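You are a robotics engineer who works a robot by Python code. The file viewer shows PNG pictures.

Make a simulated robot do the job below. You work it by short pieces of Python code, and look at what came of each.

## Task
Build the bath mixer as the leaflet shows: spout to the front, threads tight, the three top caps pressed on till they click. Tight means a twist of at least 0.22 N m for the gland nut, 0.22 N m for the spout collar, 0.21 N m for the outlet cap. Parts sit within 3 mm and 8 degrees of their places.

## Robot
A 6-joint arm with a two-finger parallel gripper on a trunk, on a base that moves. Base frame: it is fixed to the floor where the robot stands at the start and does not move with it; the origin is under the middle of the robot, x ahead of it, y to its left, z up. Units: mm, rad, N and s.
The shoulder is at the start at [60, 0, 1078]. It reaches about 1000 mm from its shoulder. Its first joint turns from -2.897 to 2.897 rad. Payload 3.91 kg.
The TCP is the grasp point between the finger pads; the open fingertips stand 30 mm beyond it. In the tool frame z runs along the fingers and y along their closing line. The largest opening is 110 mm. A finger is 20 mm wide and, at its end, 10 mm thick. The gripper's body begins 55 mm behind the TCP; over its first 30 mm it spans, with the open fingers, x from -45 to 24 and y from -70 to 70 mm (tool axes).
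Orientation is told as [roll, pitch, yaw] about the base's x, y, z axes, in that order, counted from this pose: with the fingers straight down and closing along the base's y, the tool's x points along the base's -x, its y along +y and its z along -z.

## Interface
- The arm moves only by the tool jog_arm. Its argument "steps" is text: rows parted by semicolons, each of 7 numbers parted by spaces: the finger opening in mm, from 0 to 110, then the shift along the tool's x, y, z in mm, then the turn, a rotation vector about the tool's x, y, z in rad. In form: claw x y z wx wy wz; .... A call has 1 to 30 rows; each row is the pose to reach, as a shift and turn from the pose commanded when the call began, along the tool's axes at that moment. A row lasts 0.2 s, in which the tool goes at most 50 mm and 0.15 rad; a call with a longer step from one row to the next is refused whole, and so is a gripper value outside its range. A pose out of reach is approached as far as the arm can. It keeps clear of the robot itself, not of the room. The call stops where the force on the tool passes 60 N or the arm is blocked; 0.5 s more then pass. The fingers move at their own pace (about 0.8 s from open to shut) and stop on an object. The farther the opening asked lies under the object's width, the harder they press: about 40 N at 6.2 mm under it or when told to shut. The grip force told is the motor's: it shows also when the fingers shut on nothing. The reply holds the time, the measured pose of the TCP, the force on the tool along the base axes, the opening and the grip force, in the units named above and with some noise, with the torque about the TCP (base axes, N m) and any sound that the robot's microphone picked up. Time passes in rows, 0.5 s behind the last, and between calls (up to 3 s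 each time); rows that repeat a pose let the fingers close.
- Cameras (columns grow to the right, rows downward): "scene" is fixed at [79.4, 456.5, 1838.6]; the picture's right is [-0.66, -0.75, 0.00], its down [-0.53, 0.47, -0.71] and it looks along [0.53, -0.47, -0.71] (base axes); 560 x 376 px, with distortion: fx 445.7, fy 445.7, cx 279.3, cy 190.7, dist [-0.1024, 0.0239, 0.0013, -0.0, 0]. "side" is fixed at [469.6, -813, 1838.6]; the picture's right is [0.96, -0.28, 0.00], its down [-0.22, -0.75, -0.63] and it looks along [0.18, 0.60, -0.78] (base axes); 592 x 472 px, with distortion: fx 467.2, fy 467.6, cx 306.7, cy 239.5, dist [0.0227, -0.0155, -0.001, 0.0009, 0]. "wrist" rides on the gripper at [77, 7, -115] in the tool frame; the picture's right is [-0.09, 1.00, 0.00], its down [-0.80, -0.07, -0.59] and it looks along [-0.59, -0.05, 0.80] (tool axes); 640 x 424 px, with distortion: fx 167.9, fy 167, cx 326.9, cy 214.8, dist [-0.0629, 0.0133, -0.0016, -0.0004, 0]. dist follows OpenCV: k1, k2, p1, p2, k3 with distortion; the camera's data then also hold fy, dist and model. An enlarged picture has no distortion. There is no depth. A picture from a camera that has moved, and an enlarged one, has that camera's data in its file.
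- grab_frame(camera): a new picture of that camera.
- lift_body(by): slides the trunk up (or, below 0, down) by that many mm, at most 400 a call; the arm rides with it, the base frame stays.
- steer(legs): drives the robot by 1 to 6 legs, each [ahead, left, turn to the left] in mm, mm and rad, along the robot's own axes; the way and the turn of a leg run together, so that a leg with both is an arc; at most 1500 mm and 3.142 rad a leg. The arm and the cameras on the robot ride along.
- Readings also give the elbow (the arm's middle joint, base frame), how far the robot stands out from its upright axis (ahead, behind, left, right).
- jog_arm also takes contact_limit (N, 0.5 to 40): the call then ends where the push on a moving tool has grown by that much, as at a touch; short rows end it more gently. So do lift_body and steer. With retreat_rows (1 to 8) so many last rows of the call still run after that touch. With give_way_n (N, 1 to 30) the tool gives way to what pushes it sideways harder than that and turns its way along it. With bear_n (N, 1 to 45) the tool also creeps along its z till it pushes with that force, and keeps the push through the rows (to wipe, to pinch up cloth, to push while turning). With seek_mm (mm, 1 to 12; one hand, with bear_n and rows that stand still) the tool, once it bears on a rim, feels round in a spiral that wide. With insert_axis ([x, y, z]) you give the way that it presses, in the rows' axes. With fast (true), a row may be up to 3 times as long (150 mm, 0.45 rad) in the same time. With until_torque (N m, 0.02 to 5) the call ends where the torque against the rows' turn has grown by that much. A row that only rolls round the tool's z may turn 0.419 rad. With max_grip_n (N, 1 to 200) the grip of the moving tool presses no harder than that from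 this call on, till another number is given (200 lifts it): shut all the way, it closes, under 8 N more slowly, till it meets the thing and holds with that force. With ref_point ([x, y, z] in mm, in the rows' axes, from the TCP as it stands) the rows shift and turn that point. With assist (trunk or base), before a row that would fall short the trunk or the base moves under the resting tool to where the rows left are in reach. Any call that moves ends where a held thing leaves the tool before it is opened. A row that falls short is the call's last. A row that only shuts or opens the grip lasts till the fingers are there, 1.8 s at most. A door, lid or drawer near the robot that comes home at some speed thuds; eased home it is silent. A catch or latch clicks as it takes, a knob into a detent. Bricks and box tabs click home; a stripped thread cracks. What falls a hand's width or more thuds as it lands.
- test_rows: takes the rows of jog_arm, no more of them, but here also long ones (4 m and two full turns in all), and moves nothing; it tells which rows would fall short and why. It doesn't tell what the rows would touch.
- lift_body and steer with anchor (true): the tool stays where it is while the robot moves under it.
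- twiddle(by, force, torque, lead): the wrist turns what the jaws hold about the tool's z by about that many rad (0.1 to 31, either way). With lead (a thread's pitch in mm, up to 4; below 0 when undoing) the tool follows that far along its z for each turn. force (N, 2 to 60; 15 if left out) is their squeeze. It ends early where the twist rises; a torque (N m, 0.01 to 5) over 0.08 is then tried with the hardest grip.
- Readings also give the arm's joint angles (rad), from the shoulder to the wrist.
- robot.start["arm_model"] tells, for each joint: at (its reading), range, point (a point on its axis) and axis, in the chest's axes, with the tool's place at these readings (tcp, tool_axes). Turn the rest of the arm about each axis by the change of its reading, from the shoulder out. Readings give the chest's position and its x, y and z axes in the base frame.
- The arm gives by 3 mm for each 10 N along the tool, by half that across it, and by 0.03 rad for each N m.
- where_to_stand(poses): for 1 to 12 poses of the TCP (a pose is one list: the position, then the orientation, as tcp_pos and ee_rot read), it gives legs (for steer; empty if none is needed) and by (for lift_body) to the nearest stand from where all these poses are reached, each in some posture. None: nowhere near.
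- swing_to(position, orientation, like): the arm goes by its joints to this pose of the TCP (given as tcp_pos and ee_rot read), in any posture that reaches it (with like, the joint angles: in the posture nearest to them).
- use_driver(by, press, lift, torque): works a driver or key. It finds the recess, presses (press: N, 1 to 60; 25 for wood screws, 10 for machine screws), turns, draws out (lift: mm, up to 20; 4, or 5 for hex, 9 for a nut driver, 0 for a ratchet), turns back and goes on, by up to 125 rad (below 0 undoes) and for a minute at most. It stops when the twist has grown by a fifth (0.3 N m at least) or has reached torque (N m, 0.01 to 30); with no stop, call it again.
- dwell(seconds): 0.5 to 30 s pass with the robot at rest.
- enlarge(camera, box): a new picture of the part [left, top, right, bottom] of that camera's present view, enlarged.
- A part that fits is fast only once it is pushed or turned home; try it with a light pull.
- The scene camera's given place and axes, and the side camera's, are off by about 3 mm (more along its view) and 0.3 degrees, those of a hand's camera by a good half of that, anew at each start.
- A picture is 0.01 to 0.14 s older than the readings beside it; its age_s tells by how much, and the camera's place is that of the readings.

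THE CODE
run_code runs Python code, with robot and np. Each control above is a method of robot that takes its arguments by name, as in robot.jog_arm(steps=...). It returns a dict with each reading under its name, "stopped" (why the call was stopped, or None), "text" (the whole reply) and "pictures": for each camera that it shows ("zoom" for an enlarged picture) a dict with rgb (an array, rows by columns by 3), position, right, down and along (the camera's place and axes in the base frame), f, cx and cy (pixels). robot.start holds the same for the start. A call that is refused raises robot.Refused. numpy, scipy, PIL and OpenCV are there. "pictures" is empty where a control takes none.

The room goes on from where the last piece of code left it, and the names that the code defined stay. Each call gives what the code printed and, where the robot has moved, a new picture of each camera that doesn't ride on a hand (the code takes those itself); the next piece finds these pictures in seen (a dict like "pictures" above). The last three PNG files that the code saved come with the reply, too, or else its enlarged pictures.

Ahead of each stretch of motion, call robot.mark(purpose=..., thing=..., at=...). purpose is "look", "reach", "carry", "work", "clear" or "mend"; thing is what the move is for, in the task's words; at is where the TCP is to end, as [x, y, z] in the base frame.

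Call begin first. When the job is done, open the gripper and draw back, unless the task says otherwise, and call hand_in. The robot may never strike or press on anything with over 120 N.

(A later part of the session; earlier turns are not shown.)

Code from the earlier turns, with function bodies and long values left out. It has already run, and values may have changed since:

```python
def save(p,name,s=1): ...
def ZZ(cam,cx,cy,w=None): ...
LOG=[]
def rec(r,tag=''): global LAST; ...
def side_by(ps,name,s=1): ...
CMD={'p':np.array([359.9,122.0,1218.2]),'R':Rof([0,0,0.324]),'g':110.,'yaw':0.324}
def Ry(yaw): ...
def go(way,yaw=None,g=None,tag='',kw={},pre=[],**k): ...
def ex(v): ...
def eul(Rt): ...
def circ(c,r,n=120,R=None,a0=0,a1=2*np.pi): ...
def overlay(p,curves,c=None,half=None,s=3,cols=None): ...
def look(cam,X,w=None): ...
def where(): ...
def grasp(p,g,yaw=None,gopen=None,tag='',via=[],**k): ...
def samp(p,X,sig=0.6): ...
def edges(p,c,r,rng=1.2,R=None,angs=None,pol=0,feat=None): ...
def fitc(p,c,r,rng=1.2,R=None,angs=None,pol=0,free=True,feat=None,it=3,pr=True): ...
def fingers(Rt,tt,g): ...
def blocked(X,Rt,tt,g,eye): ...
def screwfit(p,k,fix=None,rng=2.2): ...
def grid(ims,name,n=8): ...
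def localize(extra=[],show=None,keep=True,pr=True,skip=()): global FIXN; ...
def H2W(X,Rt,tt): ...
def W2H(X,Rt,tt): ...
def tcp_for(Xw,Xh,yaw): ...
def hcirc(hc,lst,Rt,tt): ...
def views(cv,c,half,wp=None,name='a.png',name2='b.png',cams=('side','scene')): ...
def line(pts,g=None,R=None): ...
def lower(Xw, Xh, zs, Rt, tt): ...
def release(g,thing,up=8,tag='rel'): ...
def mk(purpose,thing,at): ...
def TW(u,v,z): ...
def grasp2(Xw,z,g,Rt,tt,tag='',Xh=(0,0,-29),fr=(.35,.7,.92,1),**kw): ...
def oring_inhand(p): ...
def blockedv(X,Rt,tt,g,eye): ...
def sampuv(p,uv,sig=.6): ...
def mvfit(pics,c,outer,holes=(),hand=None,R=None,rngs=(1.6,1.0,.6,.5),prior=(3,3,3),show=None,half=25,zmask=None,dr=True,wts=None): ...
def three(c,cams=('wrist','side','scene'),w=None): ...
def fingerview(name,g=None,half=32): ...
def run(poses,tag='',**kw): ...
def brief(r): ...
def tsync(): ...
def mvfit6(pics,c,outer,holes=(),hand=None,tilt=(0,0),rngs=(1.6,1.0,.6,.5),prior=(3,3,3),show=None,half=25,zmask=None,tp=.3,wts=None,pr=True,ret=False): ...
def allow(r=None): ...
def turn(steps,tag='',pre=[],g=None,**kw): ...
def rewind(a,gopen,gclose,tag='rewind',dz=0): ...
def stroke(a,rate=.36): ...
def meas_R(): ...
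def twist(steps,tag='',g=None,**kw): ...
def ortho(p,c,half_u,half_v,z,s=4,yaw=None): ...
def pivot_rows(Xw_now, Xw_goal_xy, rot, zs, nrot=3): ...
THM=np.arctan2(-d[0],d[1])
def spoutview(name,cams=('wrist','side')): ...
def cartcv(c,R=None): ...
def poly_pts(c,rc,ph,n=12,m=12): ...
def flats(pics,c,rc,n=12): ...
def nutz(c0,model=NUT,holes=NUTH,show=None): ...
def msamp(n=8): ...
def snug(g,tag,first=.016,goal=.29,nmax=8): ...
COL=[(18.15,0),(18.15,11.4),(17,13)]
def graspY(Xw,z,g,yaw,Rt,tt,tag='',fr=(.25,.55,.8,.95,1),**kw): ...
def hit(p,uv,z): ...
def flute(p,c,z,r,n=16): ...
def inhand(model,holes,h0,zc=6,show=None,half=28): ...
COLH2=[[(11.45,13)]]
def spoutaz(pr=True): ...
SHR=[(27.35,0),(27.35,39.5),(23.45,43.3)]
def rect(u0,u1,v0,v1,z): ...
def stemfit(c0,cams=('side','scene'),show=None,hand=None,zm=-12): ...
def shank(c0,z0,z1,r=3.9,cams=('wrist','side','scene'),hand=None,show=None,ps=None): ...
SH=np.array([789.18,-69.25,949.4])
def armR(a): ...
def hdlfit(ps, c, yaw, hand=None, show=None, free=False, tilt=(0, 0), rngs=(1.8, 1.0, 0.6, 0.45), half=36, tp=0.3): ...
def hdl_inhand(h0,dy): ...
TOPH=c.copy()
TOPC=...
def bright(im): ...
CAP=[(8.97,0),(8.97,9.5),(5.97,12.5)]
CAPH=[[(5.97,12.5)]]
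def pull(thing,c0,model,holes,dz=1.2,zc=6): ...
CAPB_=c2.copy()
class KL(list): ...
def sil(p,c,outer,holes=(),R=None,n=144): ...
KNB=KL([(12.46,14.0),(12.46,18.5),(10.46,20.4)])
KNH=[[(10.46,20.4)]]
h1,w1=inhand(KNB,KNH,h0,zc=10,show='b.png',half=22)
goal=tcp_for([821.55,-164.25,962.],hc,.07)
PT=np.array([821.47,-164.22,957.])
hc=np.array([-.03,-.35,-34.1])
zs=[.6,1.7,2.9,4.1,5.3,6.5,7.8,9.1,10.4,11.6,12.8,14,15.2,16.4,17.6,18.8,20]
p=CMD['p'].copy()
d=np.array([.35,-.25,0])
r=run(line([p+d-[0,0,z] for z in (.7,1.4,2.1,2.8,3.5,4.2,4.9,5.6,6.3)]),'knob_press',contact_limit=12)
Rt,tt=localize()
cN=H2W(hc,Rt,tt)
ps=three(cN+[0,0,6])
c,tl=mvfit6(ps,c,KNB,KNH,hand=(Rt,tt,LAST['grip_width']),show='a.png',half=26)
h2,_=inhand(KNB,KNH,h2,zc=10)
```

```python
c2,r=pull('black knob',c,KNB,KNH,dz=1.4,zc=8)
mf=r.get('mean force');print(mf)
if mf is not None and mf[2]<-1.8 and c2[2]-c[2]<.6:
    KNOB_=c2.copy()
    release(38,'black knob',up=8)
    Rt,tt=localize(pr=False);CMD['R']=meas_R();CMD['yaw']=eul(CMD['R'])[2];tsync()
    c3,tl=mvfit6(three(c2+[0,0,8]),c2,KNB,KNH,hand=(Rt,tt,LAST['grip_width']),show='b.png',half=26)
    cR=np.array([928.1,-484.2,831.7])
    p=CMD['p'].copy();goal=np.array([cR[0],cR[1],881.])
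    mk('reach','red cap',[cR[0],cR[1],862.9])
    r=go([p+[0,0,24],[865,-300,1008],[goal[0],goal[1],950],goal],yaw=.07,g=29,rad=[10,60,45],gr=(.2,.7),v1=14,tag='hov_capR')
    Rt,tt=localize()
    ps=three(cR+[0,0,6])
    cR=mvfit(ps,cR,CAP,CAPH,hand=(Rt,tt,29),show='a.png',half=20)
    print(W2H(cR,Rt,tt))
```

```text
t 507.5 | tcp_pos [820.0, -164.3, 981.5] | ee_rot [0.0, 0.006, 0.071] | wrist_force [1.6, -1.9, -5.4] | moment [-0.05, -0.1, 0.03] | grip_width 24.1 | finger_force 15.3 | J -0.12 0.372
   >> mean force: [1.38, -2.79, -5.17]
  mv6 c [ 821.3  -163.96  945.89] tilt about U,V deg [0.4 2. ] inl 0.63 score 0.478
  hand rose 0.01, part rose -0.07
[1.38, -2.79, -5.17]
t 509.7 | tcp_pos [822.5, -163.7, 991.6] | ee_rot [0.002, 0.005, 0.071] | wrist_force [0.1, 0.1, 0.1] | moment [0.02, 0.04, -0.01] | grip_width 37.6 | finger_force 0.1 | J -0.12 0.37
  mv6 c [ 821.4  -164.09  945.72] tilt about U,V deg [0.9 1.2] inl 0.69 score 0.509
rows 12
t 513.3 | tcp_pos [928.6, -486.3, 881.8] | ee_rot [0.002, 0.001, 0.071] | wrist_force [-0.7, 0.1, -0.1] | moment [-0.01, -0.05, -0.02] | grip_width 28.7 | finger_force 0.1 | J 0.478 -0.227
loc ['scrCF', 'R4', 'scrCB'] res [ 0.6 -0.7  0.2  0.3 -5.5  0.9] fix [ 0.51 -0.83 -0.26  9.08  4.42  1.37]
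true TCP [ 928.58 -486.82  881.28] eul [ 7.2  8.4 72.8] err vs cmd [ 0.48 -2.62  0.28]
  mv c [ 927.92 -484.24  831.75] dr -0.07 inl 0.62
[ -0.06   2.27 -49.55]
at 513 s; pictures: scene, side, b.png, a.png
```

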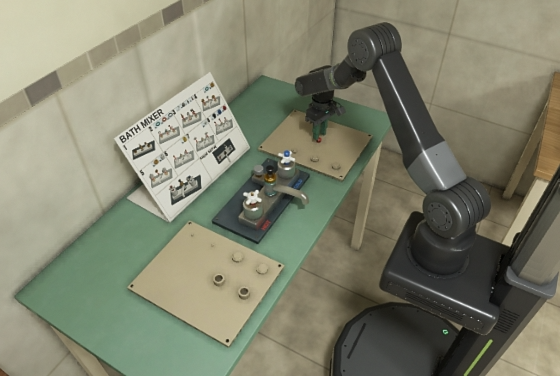

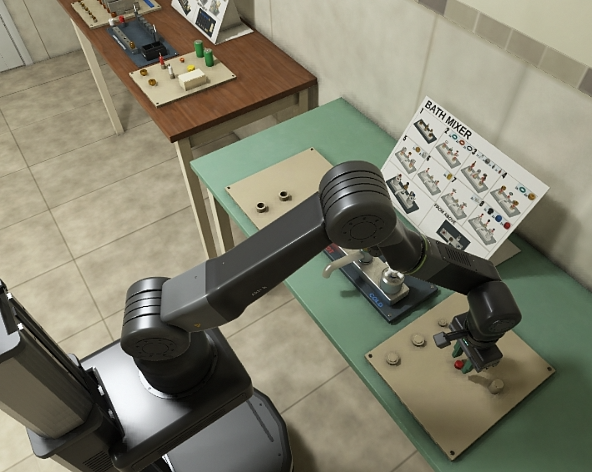

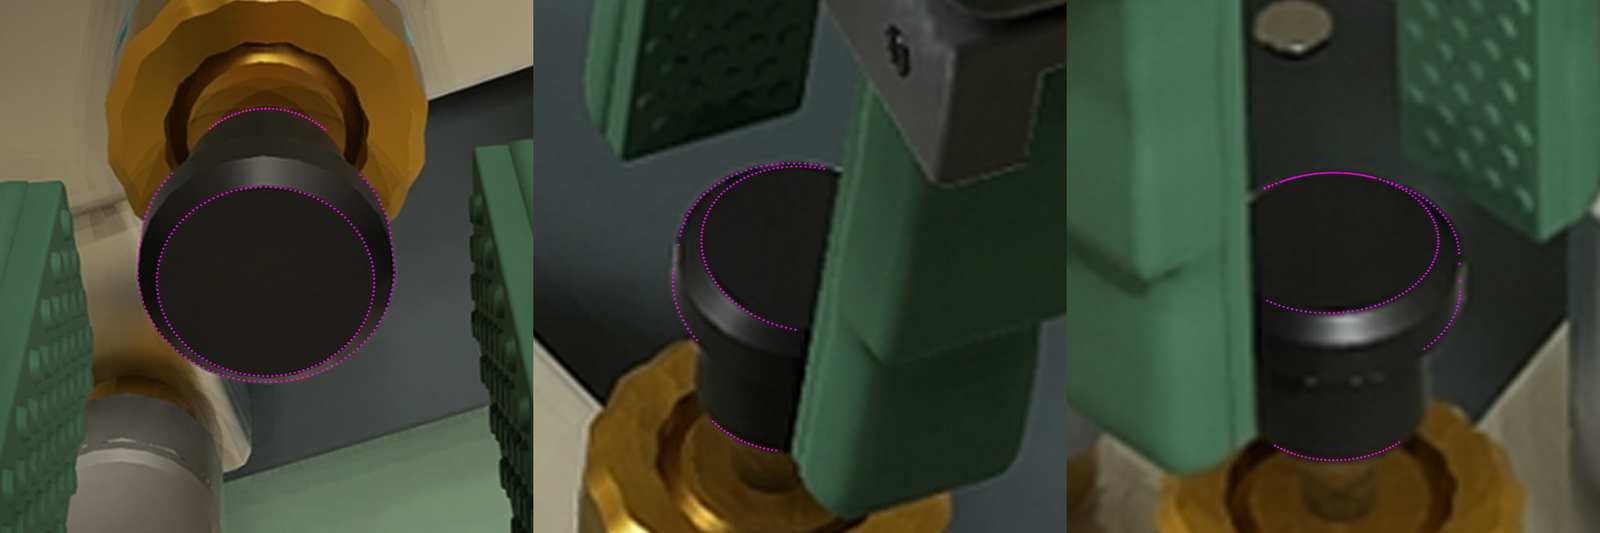

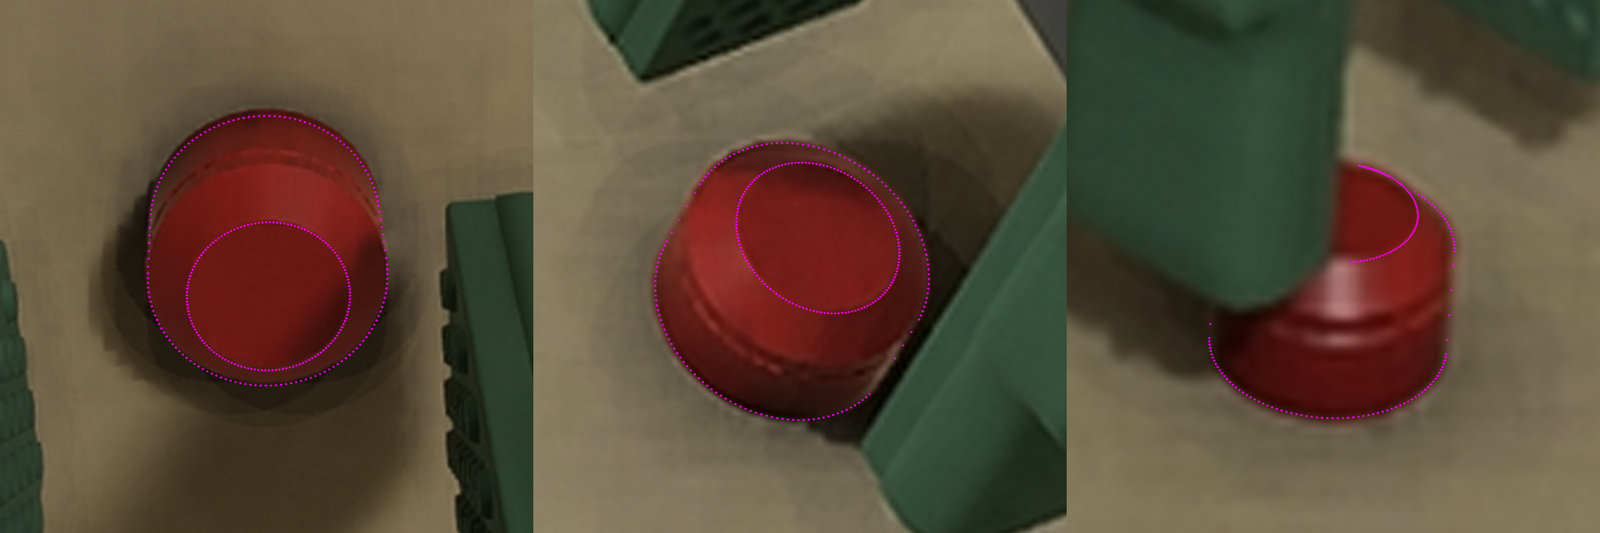

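```python
Rt,tt=localize(skip=('scrCB',))
ps=three(cR+[0,0,6]);cR=mvfit(ps,cR,CAP,CAPH,hand=(Rt,tt,29));print(W2H(cR,Rt,tt))
r=graspY(cR+[0,-.6,0],862.9,14.3,.07,Rt,tt,'grasp_capR')
Rt,tt=localize(skip=('scrCB',))
ps=three(cR+[0,0,6])
c,tl=mvfit6(ps,cR,CAP,CAPH,hand=(Rt,tt,LAST['grip_width']),show='a.png',half=20)
hc=W2H(c,Rt,tt);print(hc)
h0,w0=inhand(CAP,CAPH,hc,zc=6)
tsync();p=CMD['p'].copy()
mk('carry','red cap',tcp_for([SH[0],SH[1],942.8],hc,.07))
r=run(line([p+[0,0,2.5],p+[0,0,6],p+[0,0,8],p+[0,0,8.5],p+[0,0,8.5]]),'capR_lift')
h1,w1=inhand(CAP,CAPH,h0,zc=6,show='b.png',half=18)
```

```text
loc ['scrCF', 'R4'] res [ 0.  -0.1  0.   0. ] fix [-0.83  0.27 -0.11  0.69  1.91 -0.94]
true TCP [ 928.21 -486.09  882.07] eul [ 3.1  0.3 73.1] err vs cmd [ 0.11 -1.89  1.07]
  mv c [ 928.17 -484.08  831.6 ] dr -0.09 inl 0.51
[  0.13   1.85 -50.48]
t 515.2 | tcp_pos [927.8, -483.7, 862.0] | ee_rot [-0.002, -0.004, 0.071] | wrist_force [-0.6, -0.4, 0.0] | moment [0.02, -0.02, -0.02] | grip_width 17.1 | finger_force 19.0 | J 0.473 -0.218
loc ['scrCF', 'R4'] res [ 0.1 -0.1  0.   0. ] fix [-1.66  0.76  1.18  1.02  3.53 -0.5 ]
true TCP [ 927.3  -483.36  862.68] eul [-1.  -4.9 72.8] err vs cmd [-0.87  1.32 -0.22]
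  mv6 c [ 927.55 -483.56  832.  ] tilt about U,V deg [0.1 0.5] inl 0.66 score 0.526
[  0.09  -0.19 -30.69]
  in hand [ -0.53   0.05 -29.46] tilt fwd/left deg [0.4 0.6]
t 516.3 | tcp_pos [928.8, -483.6, 870.8] | ee_rot [-0.002, -0.004, 0.071] | wrist_force [0.8, -0.7, -0.6] | moment [0.01, -0.02, -0.01] | grip_width 17.1 | finger_force 19.0 | J 0.473 -0.218
  in hand [ -0.68   0.07 -29.41] tilt fwd/left deg [0.4 0.8]
at 516 s; pictures: scene, side, a.png, b.png
```

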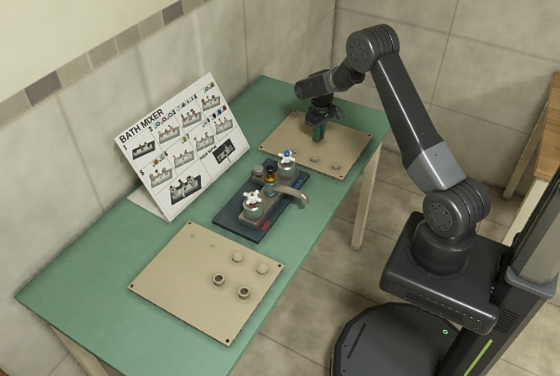

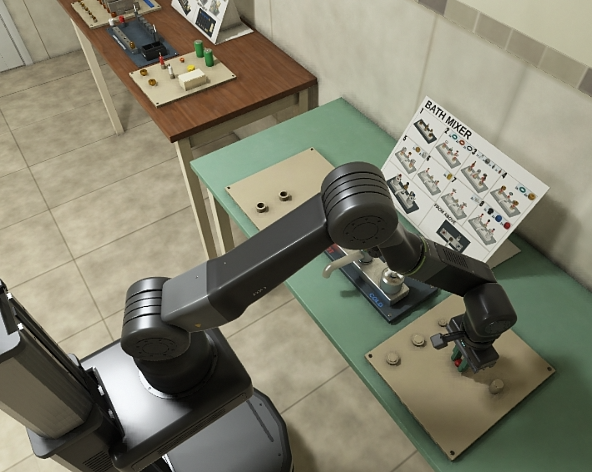

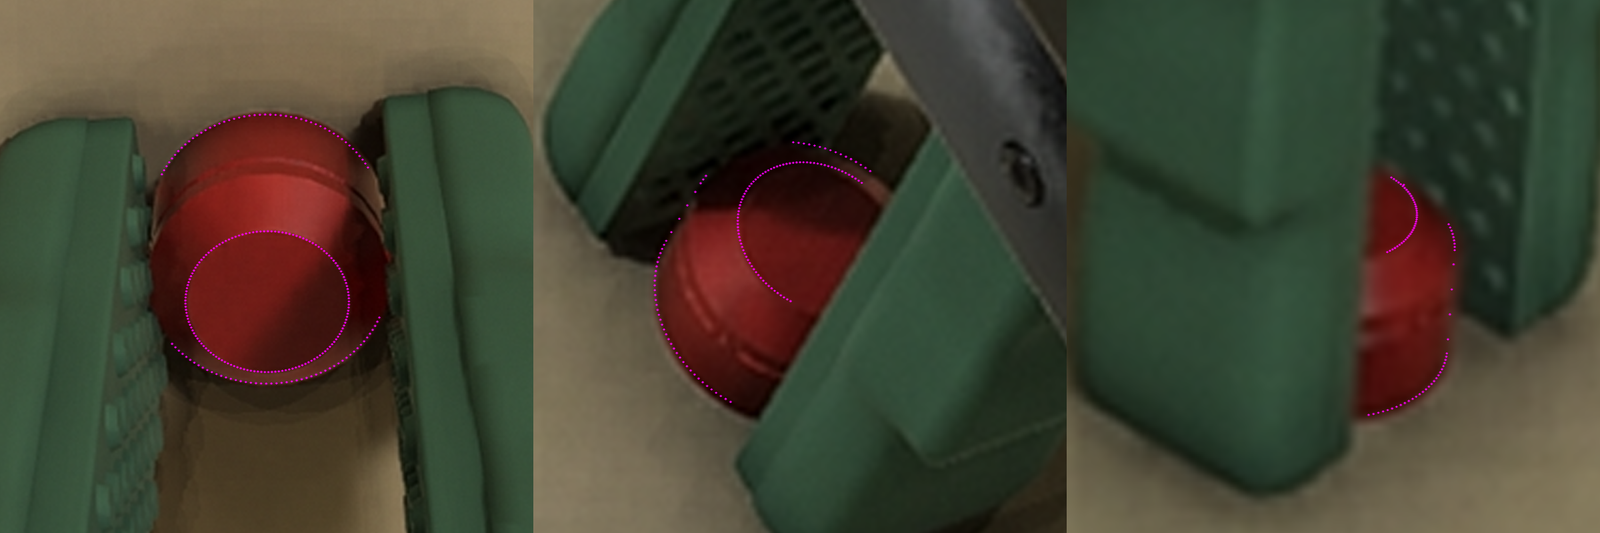

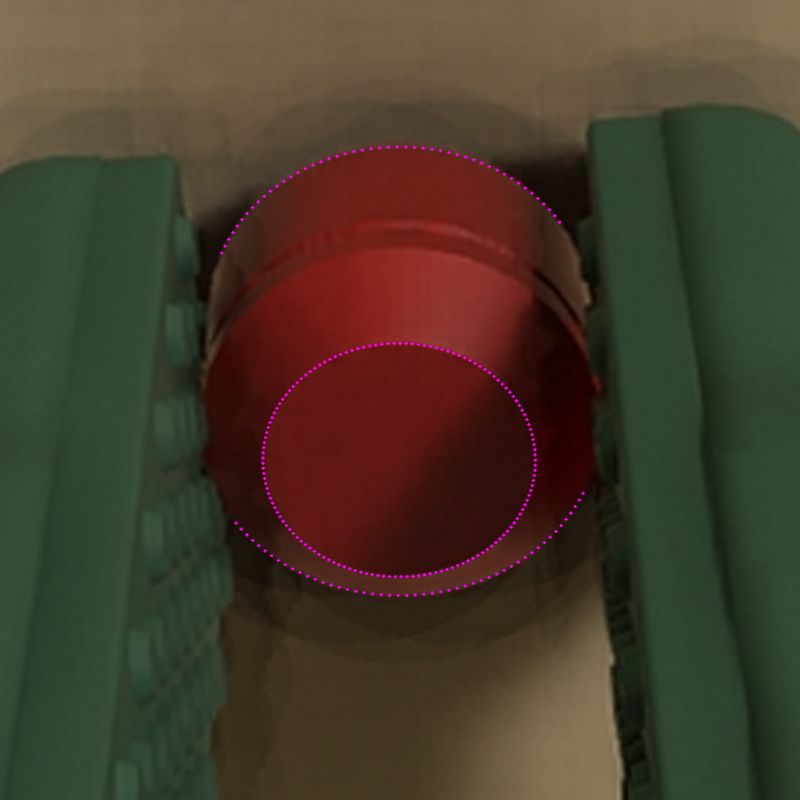

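```python
hc=np.array([-.3,0,-30.6]);CMD['R']=meas_R();p=CMD['p'].copy()
goal=tcp_for([SH[0],SH[1],954.],hc,.07);print(goal)
r=go([p+[0,0,60],[868,-305,1011],[goal[0],goal[1],1013],goal],yaw=.07,rad=[45,50,20],v0=14,v1=7,tag='capR_hot')
Rt,tt=localize()
cN=H2W(hc,Rt,tt);print(cN,cN-SH)
if not r['stopped']:
    ps=three(cN)
    c,tl=mvfit6(ps,cN,CAP,CAPH,hand=(Rt,tt,LAST['grip_width']))
    print(W2H(c,Rt,tt));h2,_=inhand(CAP,CAPH,h1,zc=6)
    ct,y,_=hdlfit(three(TOPH-[0,0,8]),TOPH,THM,hand=(Rt,tt,LAST['grip_width']))
    side_by([overlay(q,[circ(SH,3),circ([SH[0],SH[1],941.5],3.9),circ(c,8.97),circ(c+[0,0,12.5],5.97)],cN-[0,0,3],22) for q in ps],'a.png',.66)
```

```text
[789.48 -69.23 984.6 ]
rows 16
t 520.4 | tcp_pos [792.9, -67.9, 984.5] | ee_rot [-0.001, 0.002, 0.067] | wrist_force [-0.2, 0.1, 0.3] | moment [-0.01, 0.01, 0.01] | grip_width 17.1 | finger_force 19.1 | J -0.307 0.564
loc ['scrHF', 'scrHB', 'L3', 'scrCF', 'R1', 'L2'] res [ 0.6 -0.3 -0.7  0.2  0.9  0.2 -1.2  0.   0.5  0.1 -0.3 -0.2] fix [-0.08  0.53 -0.16 -1.74  0.24 -1.22]
true TCP [792.22 -68.59 983.75] eul [-1.2 -1.  65.8] err vs cmd [ 2.75  0.64 -0.85]
[791.96 -68.65 953.15] [2.78 0.6  3.75]
  mv6 c [791.79 -68.74 954.08] tilt about U,V deg [0.2 1. ] inl 0.81 score 0.558
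[ -0.47  -0.08 -29.67]
  in hand [ -0.52   0.04 -29.54] tilt fwd/left deg [0.2 1. ]
  handle top [788.96 -69.8  941.38] yaw-THM -0.2 deg tilt U,V [0.  0.2]  inl 0.71
at 520 s; pictures: scene, side, a.png
```

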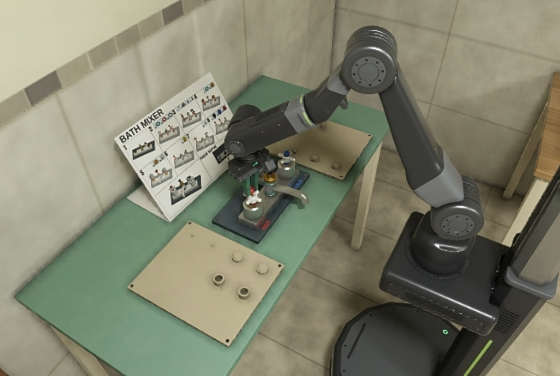

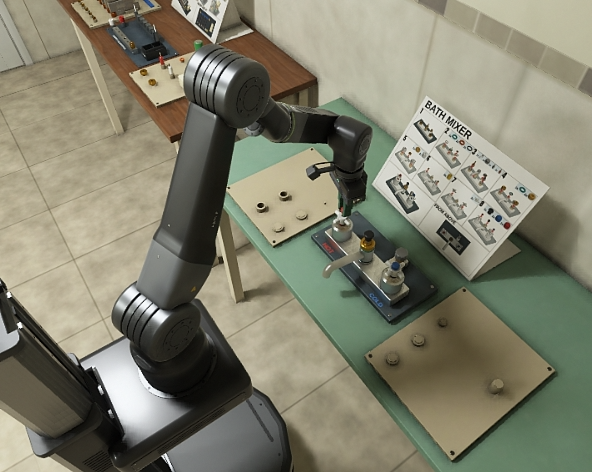

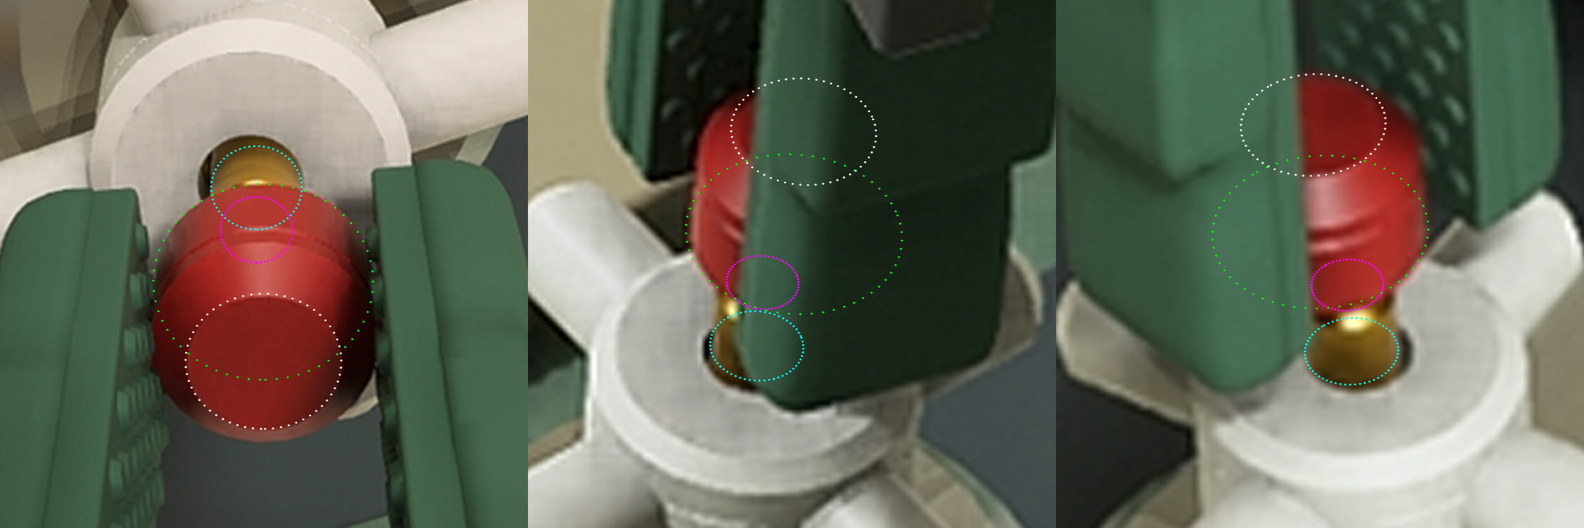

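```python
hc=np.array([-.48,-.02,-29.7]);tsync();p=CMD['p'].copy()
d=np.array([-2.25,-.5,0])
zs=[.6,1.7,2.9,4.1,5.3,6.5,7.8,9.1,10.3,11.3,12.3,13.3,14.3,15.3]
r=run(line([p+d-[0,0,z] for z in zs]),'capR_set',contact_limit=6)
Rt,tt=localize()
cN=H2W(hc,Rt,tt);print(cN,cN-SH)
ps=three(cN+[0,0,4])
c,tl=mvfit6(ps,cN,CAP,CAPH,hand=(Rt,tt,LAST['grip_width']),show='a.png',half=22)
print(W2H(c,Rt,tt));h2,_=inhand(CAP,CAPH,h2,zc=6)
```

```text
t 523.4 | tcp_pos [790.4, -70.5, 972.1] | ee_rot [-0.001, 0.002, 0.067] | wrist_force [0.0, 0.0, -1.7] | moment [-0.02, -0.02, -0.02] | grip_width 17.1 | finger_force 18.9 | J -0.309 0.567
   >> heard: snap
   >> stopped in row 12: the force on the tool changed by as much as was asked; the commanded pose now lies on the row's line, as far along as the tool got
loc ['scrHF', 'scrHB', 'scrCF', 'R1', 'L2'] res [ 1.1 -0.7 -0.6  0.7 -1.8 -0.   0.7  0.3 -0.1 -0.1] fix [-0.6   0.51  0.51 -1.17  1.23  0.56]
true TCP [789.26 -69.17 972.25] eul [-1.7 -1.4 65.7] err vs cmd [-0.72 -0.08  1.8 ]
[788.82 -69.27 942.55] [-0.36 -0.02 -6.85]
  mv6 c [788.99 -69.29 942.55] tilt about U,V deg [0.  0.5] inl 0.78 score 0.555
[ -0.31  -0.06 -29.7 ]
  in hand [ -0.4    0.02 -29.77] tilt fwd/left deg [0.2 0.8]
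at 523 s; pictures: scene, side, a.png
```

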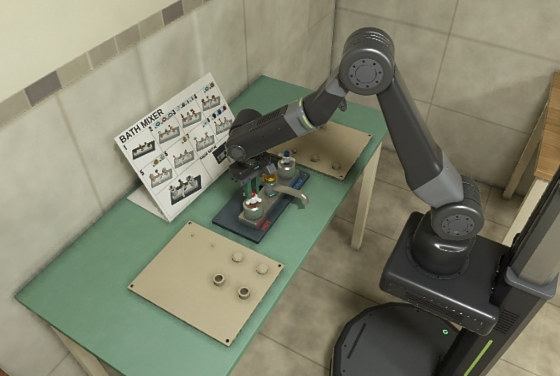

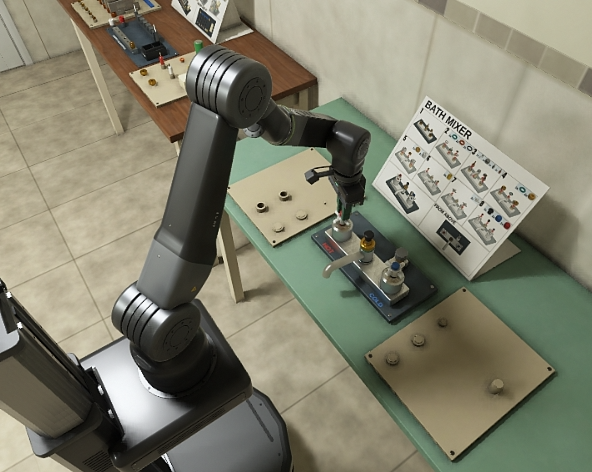

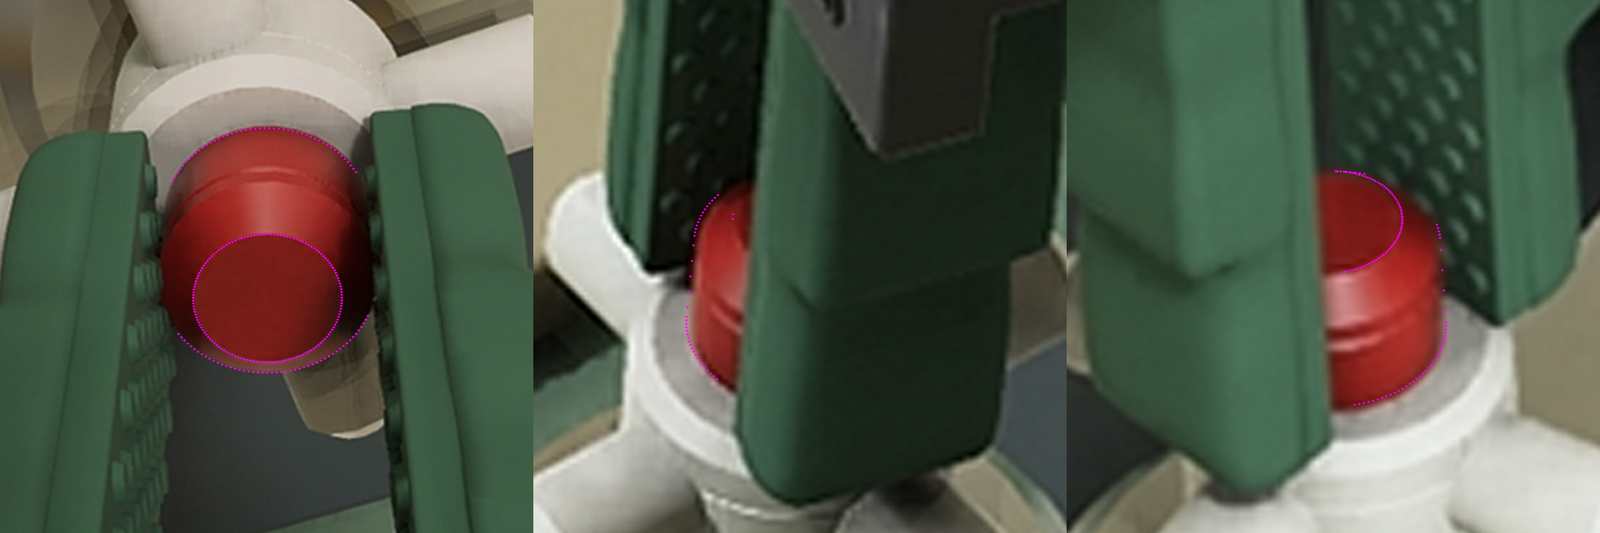

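```python
c2,r=pull('red cap',c,CAP,CAPH,dz=.9)
mf=r.get('mean force');print(mf)
if mf is not None and mf[2]<-1.8 and c2[2]-c[2]<.6:
    CAPR_=c2.copy()
    release(40,'red cap',up=8)
    Rt,tt=localize(pr=False);CMD['R']=meas_R();CMD['yaw']=eul(CMD['R'])[2];tsync()
    c3,tl=mvfit6(three(c2+[0,0,6]),c2,CAP,CAPH,hand=(Rt,tt,LAST['grip_width']))
    p=CMD['p'].copy();goal=np.array([700,-60,1075.])
    mk('clear','bath mixer',goal)
    r=go([p+[0,0,60],goal],g=60,rad=35,gr=(.3,.8),tag='back')
    Rt,tt=localize()
    save(ZZ('side',368,258,125),'a.png',2);save(ZZ('scene',268,188,110),'b.png',2.2)
    save(look('wrist',[821,-164,915],300),'c.png',2)
```

```text
t 524.5 | tcp_pos [790.4, -70.5, 972.1] | ee_rot [-0.001, 0.002, 0.067] | wrist_force [-0.5, 0.5, -4.0] | moment [-0.02, 0.02, -0.02] | grip_width 17.1 | finger_force 19.7 | J -0.309 0.567
   >> mean force: [-0.11, 0.1, -3.94]
  mv6 c [789.03 -69.26 942.55] tilt about U,V deg [0.2 0.4] inl 0.80 score 0.567
  hand rose 0.00, part rose 0.01
[-0.11, 0.1, -3.94]
t 526.0 | tcp_pos [790.4, -68.7, 982.3] | ee_rot [-0.003, 0.002, 0.067] | wrist_force [0.8, -0.1, -0.7] | moment [-0.03, 0.0, -0.04] | grip_width 40.1 | finger_force 0.1 | J -0.311 0.569
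  mv6 c [789.16 -69.25 942.44] tilt about U,V deg [-0.1  0.5] inl 0.68 score 0.536
rows 6
t 527.6 | tcp_pos [701.1, -62.9, 1075.5] | ee_rot [-0.003, 0.0, 0.067] | wrist_force [0.0, -0.9, -0.4] | moment [0.0, 0.0, -0.02] | grip_width 60.0 | finger_force 0.1 | J -0.438 0.696
loc ['L4', 'scrHF', 'L1', 'scrCF', 'R1', 'L2'] res [ 0.8 -0.5  0.4  0.3 -0.2 -0.4 -0.5  0.4  0.4  0.3 -0.8  0.7] fix [ 0.47  1.    0.41 -1.68 -0.32 -0.57]
true TCP [ 700.43  -62.57 1074.58] eul [-2.9 -0.4 65.1] err vs cmd [ 0.43 -2.57 -0.42]
at 528 s; pictures: scene, side, a.png, b.png, c.png
```

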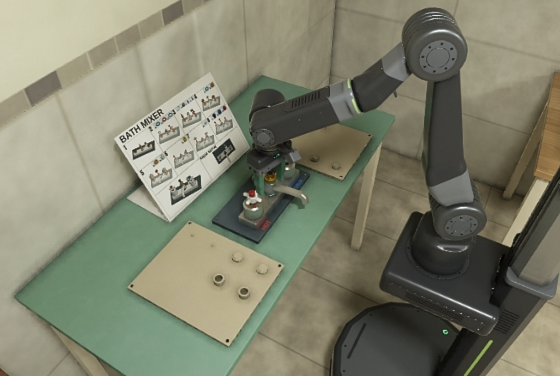

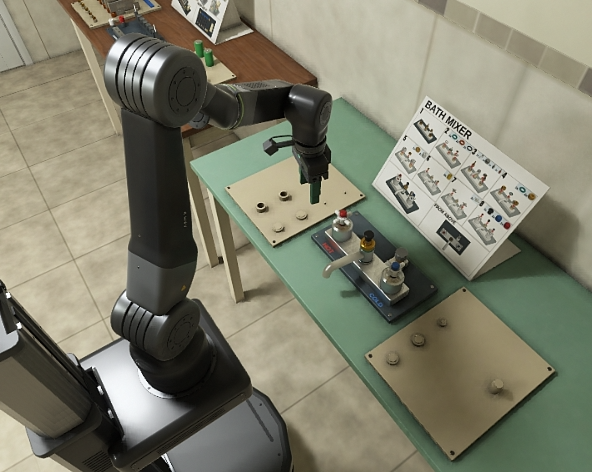

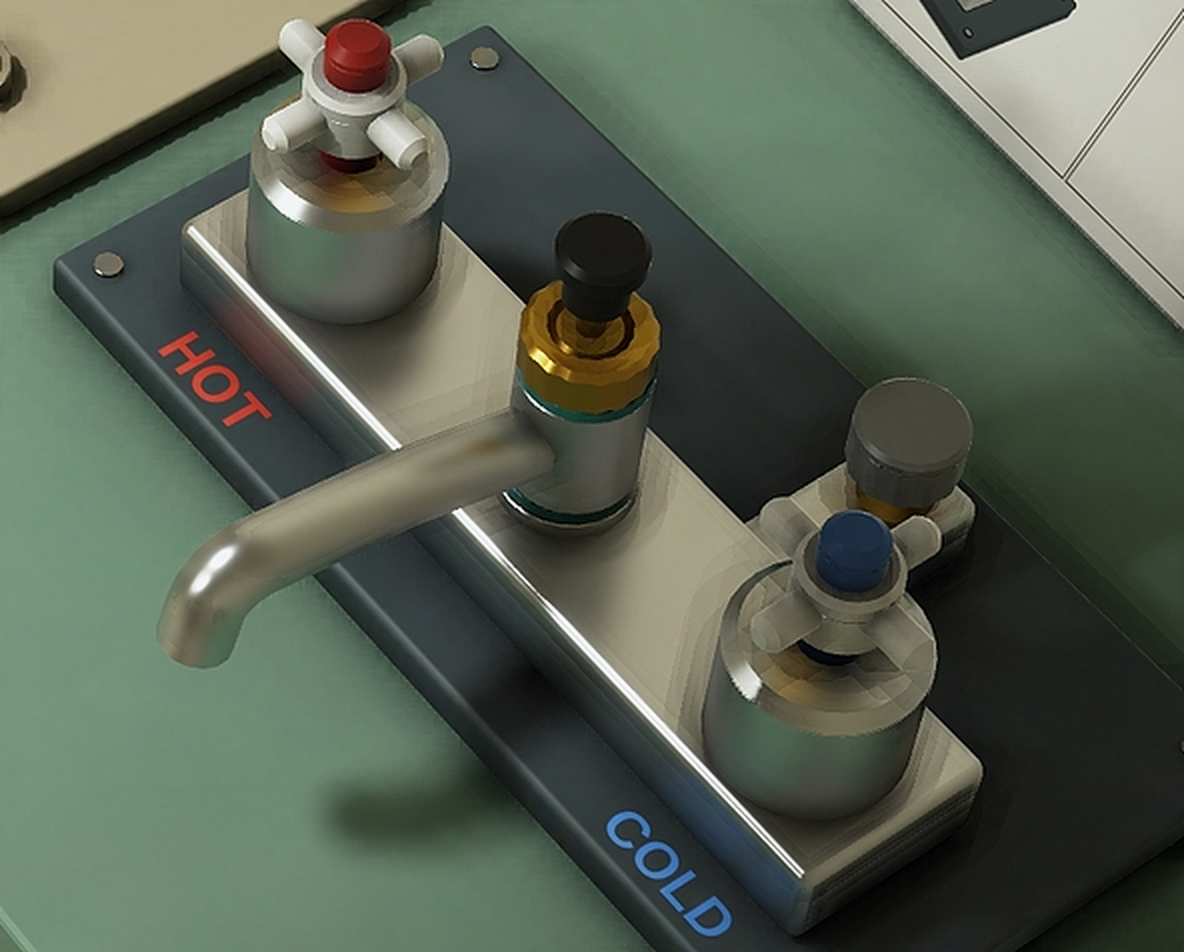

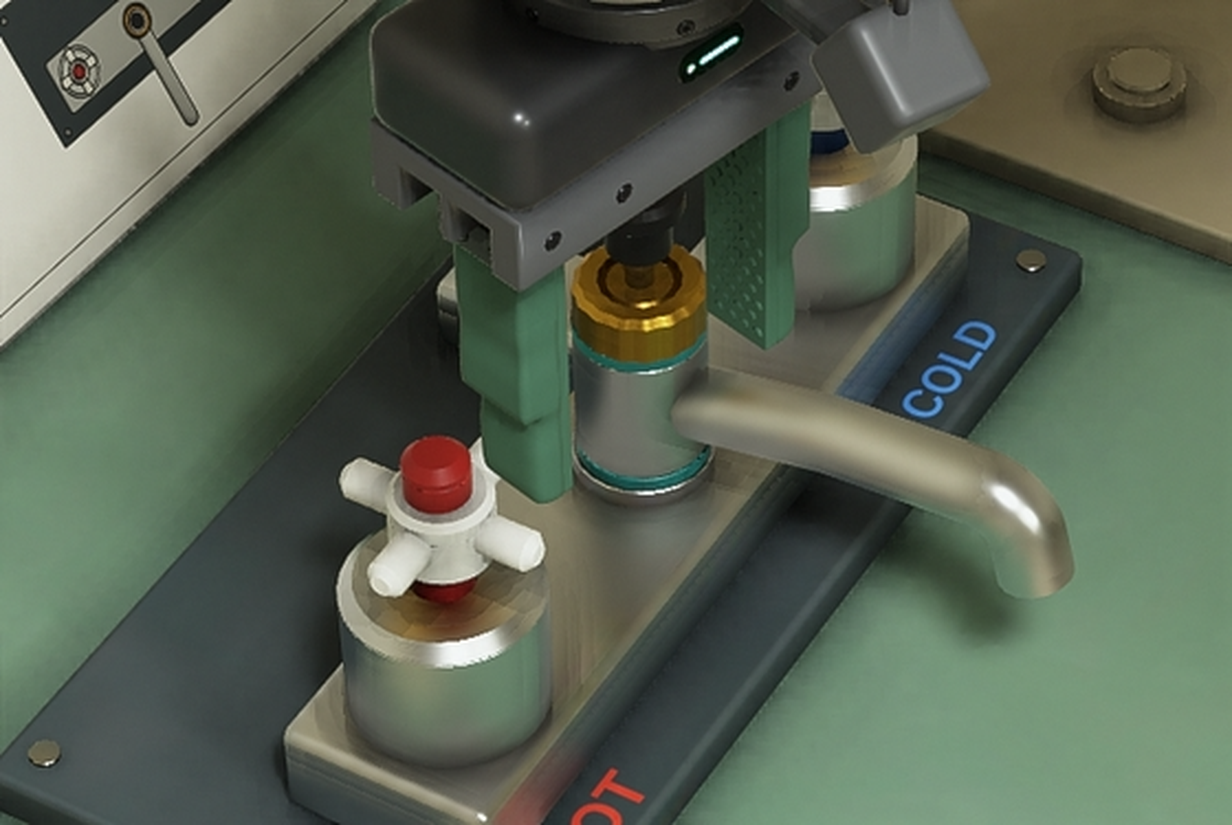

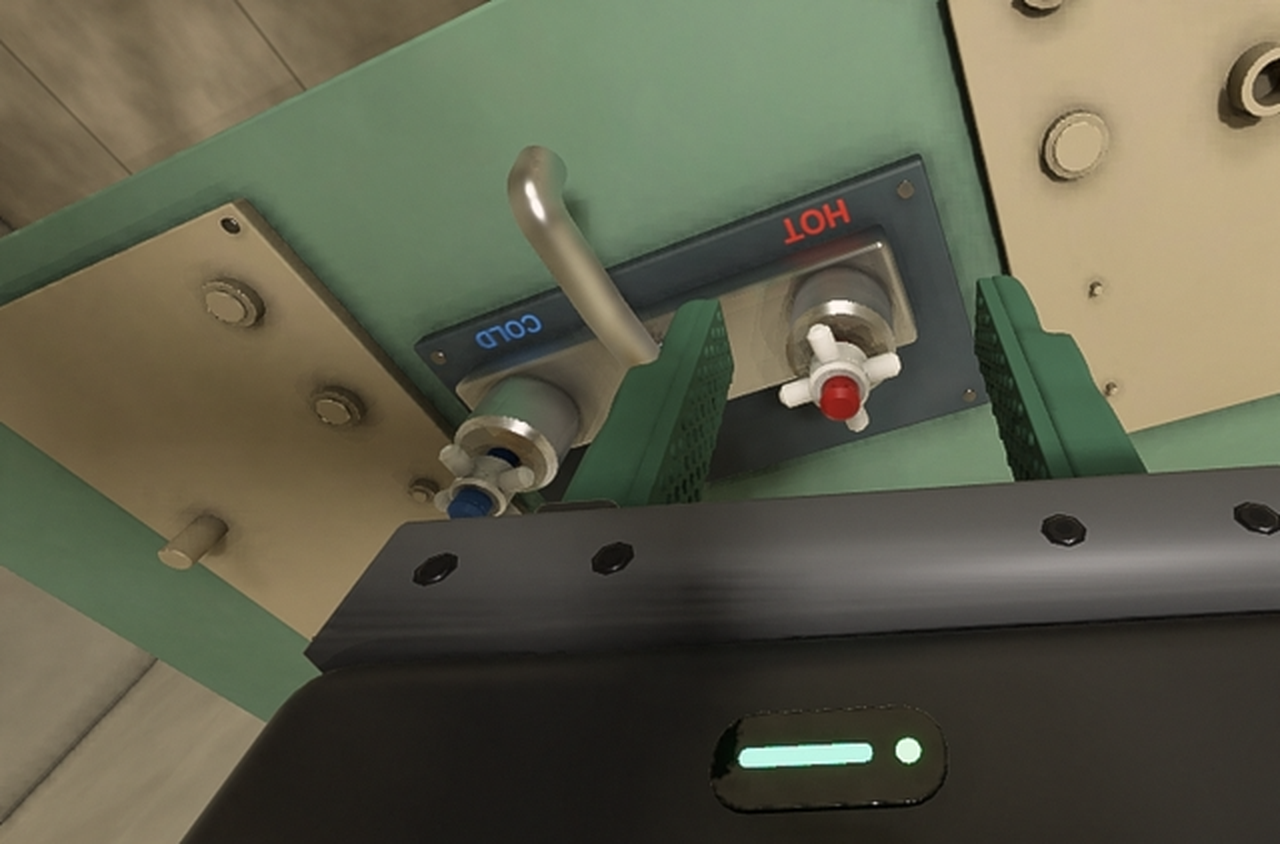

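```python
r=robot.dwell(seconds=2);rec(r,'end');Rt,tt=localize(pr=False);H_=(Rt,tt,r['grip_width'])
spoutaz()
for nm,T in (('hot',TOPH),('cold',TOPC)):
    print(nm);hdlfit(three(T-[0,0,8],cams=('side','wrist')),T,THM,hand=H_)
for nm,c0,m,mh,zc in (('red cap',CAPR_,CAP,CAPH,6),('blue cap',CAPB_,CAP,CAPH,6),('knob',KNOB_,KNB,KNH,10),('hot shroud',np.array([789.9,-69.3,865.7]),SHR,[[(23.45,43.3)]],22),('cold shroud',np.array([852.9,-258.3,865.7]),SHR,[[(23.45,43.3)]],22),('collar',np.array([821.6,-164.4,919.5]),COL,COLH2,6)):
    print(nm);mvfit6(three(c0+[0,0,zc]),c0,m,mh,hand=H_)
print([(L[0],L[1].get('heard')) for L in LOG if isinstance(L[1],dict) and L[1].get('heard')])
save(ZZ('side',405,192,60),'a.png',1.6)
side_by([overlay(q,[],np.array([909.2,-189.7,880]),30) for q in three([909.2,-189.7,880],cams=('side',))],'b.png',.8)
```

```text
spout: off-axis 3.88 mm = 2.5 deg, z 910.8
hot
  handle top [789.04 -69.87 941.68] yaw-THM -0.2 deg tilt U,V [0. 0.]  inl 0.53
cold
  handle top [ 853.41 -258.76  941.52] yaw-THM -0.2 deg tilt U,V [0.1 0.2]  inl 0.51
red cap
  mv6 c [789.39 -69.31 942.47] tilt about U,V deg [ 0.5 -0.3] inl 0.61 score 0.532
blue cap
  mv6 c [ 853.14 -259.26  941.91] tilt about U,V deg [-1.6 -0.5] inl 0.50 score 0.278
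knob
  mv6 c [ 821.25 -164.45  945.73] tilt about U,V deg [-0.3  1.6] inl 0.60 score 0.326
hot shroud
  mv6 c [790.   -69.45 865.64] tilt about U,V deg [0.1 0.1] inl 0.50 score 0.346
cold shroud
  mv6 c [ 853.12 -258.43  865.63] tilt about U,V deg [0.  0.1] inl 0.47 score 0.341
collar
  mv6 c [ 821.65 -164.33  919.86] tilt about U,V deg [-0.1  0.2] inl 0.43 score 0.329
[('capB_set2', 'snap'), ('knob_press', 'snap'), ('capR_set', 'snap')]
at 530 s; pictures: scene, side, a.png, b.png
```

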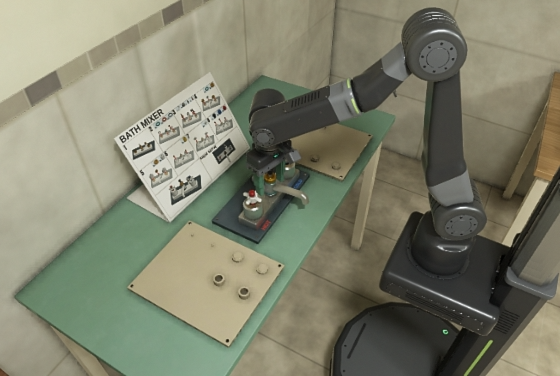

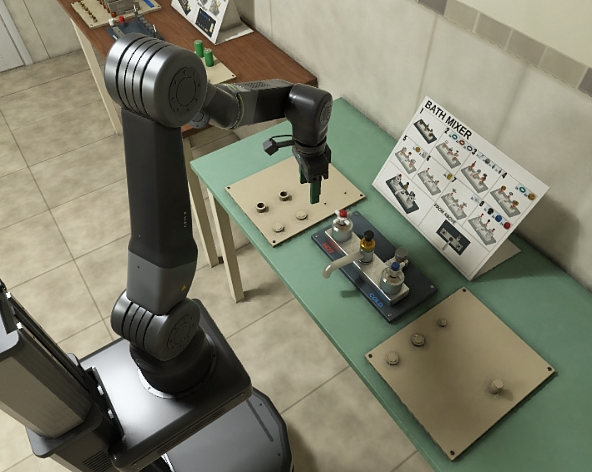

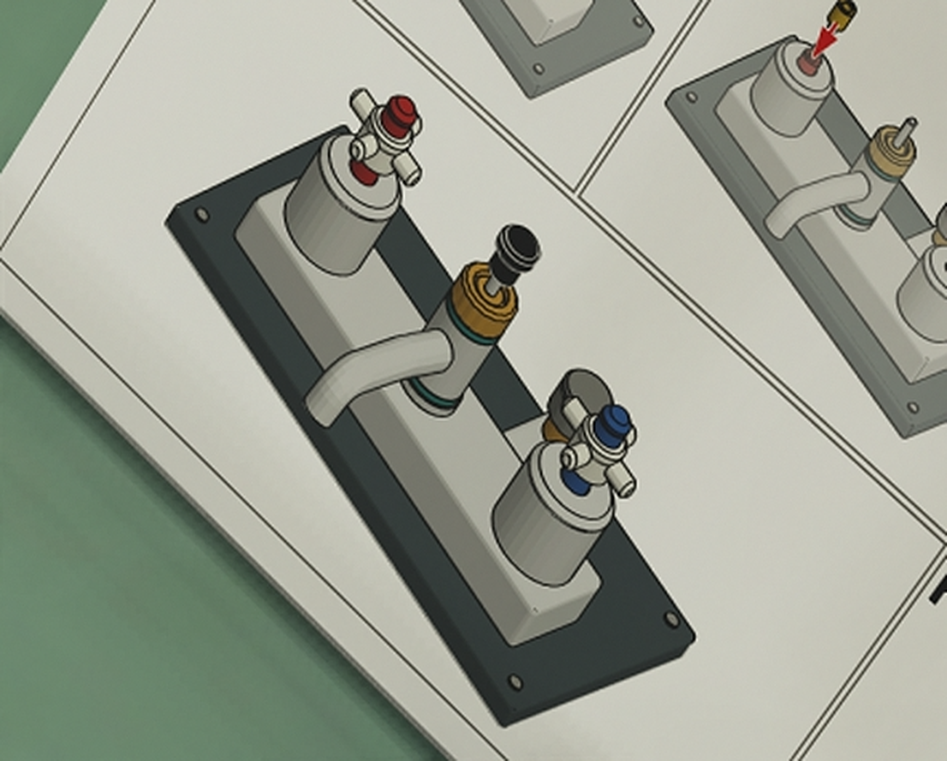

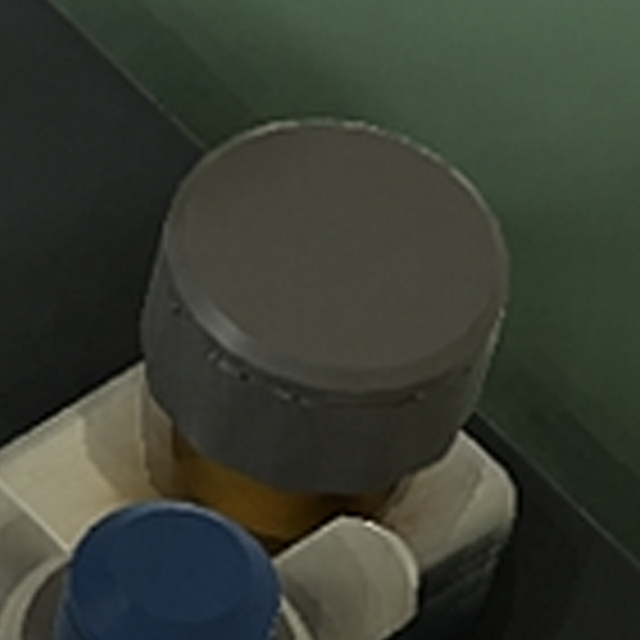

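Request:
hand_in()

```text
Handed in.
```

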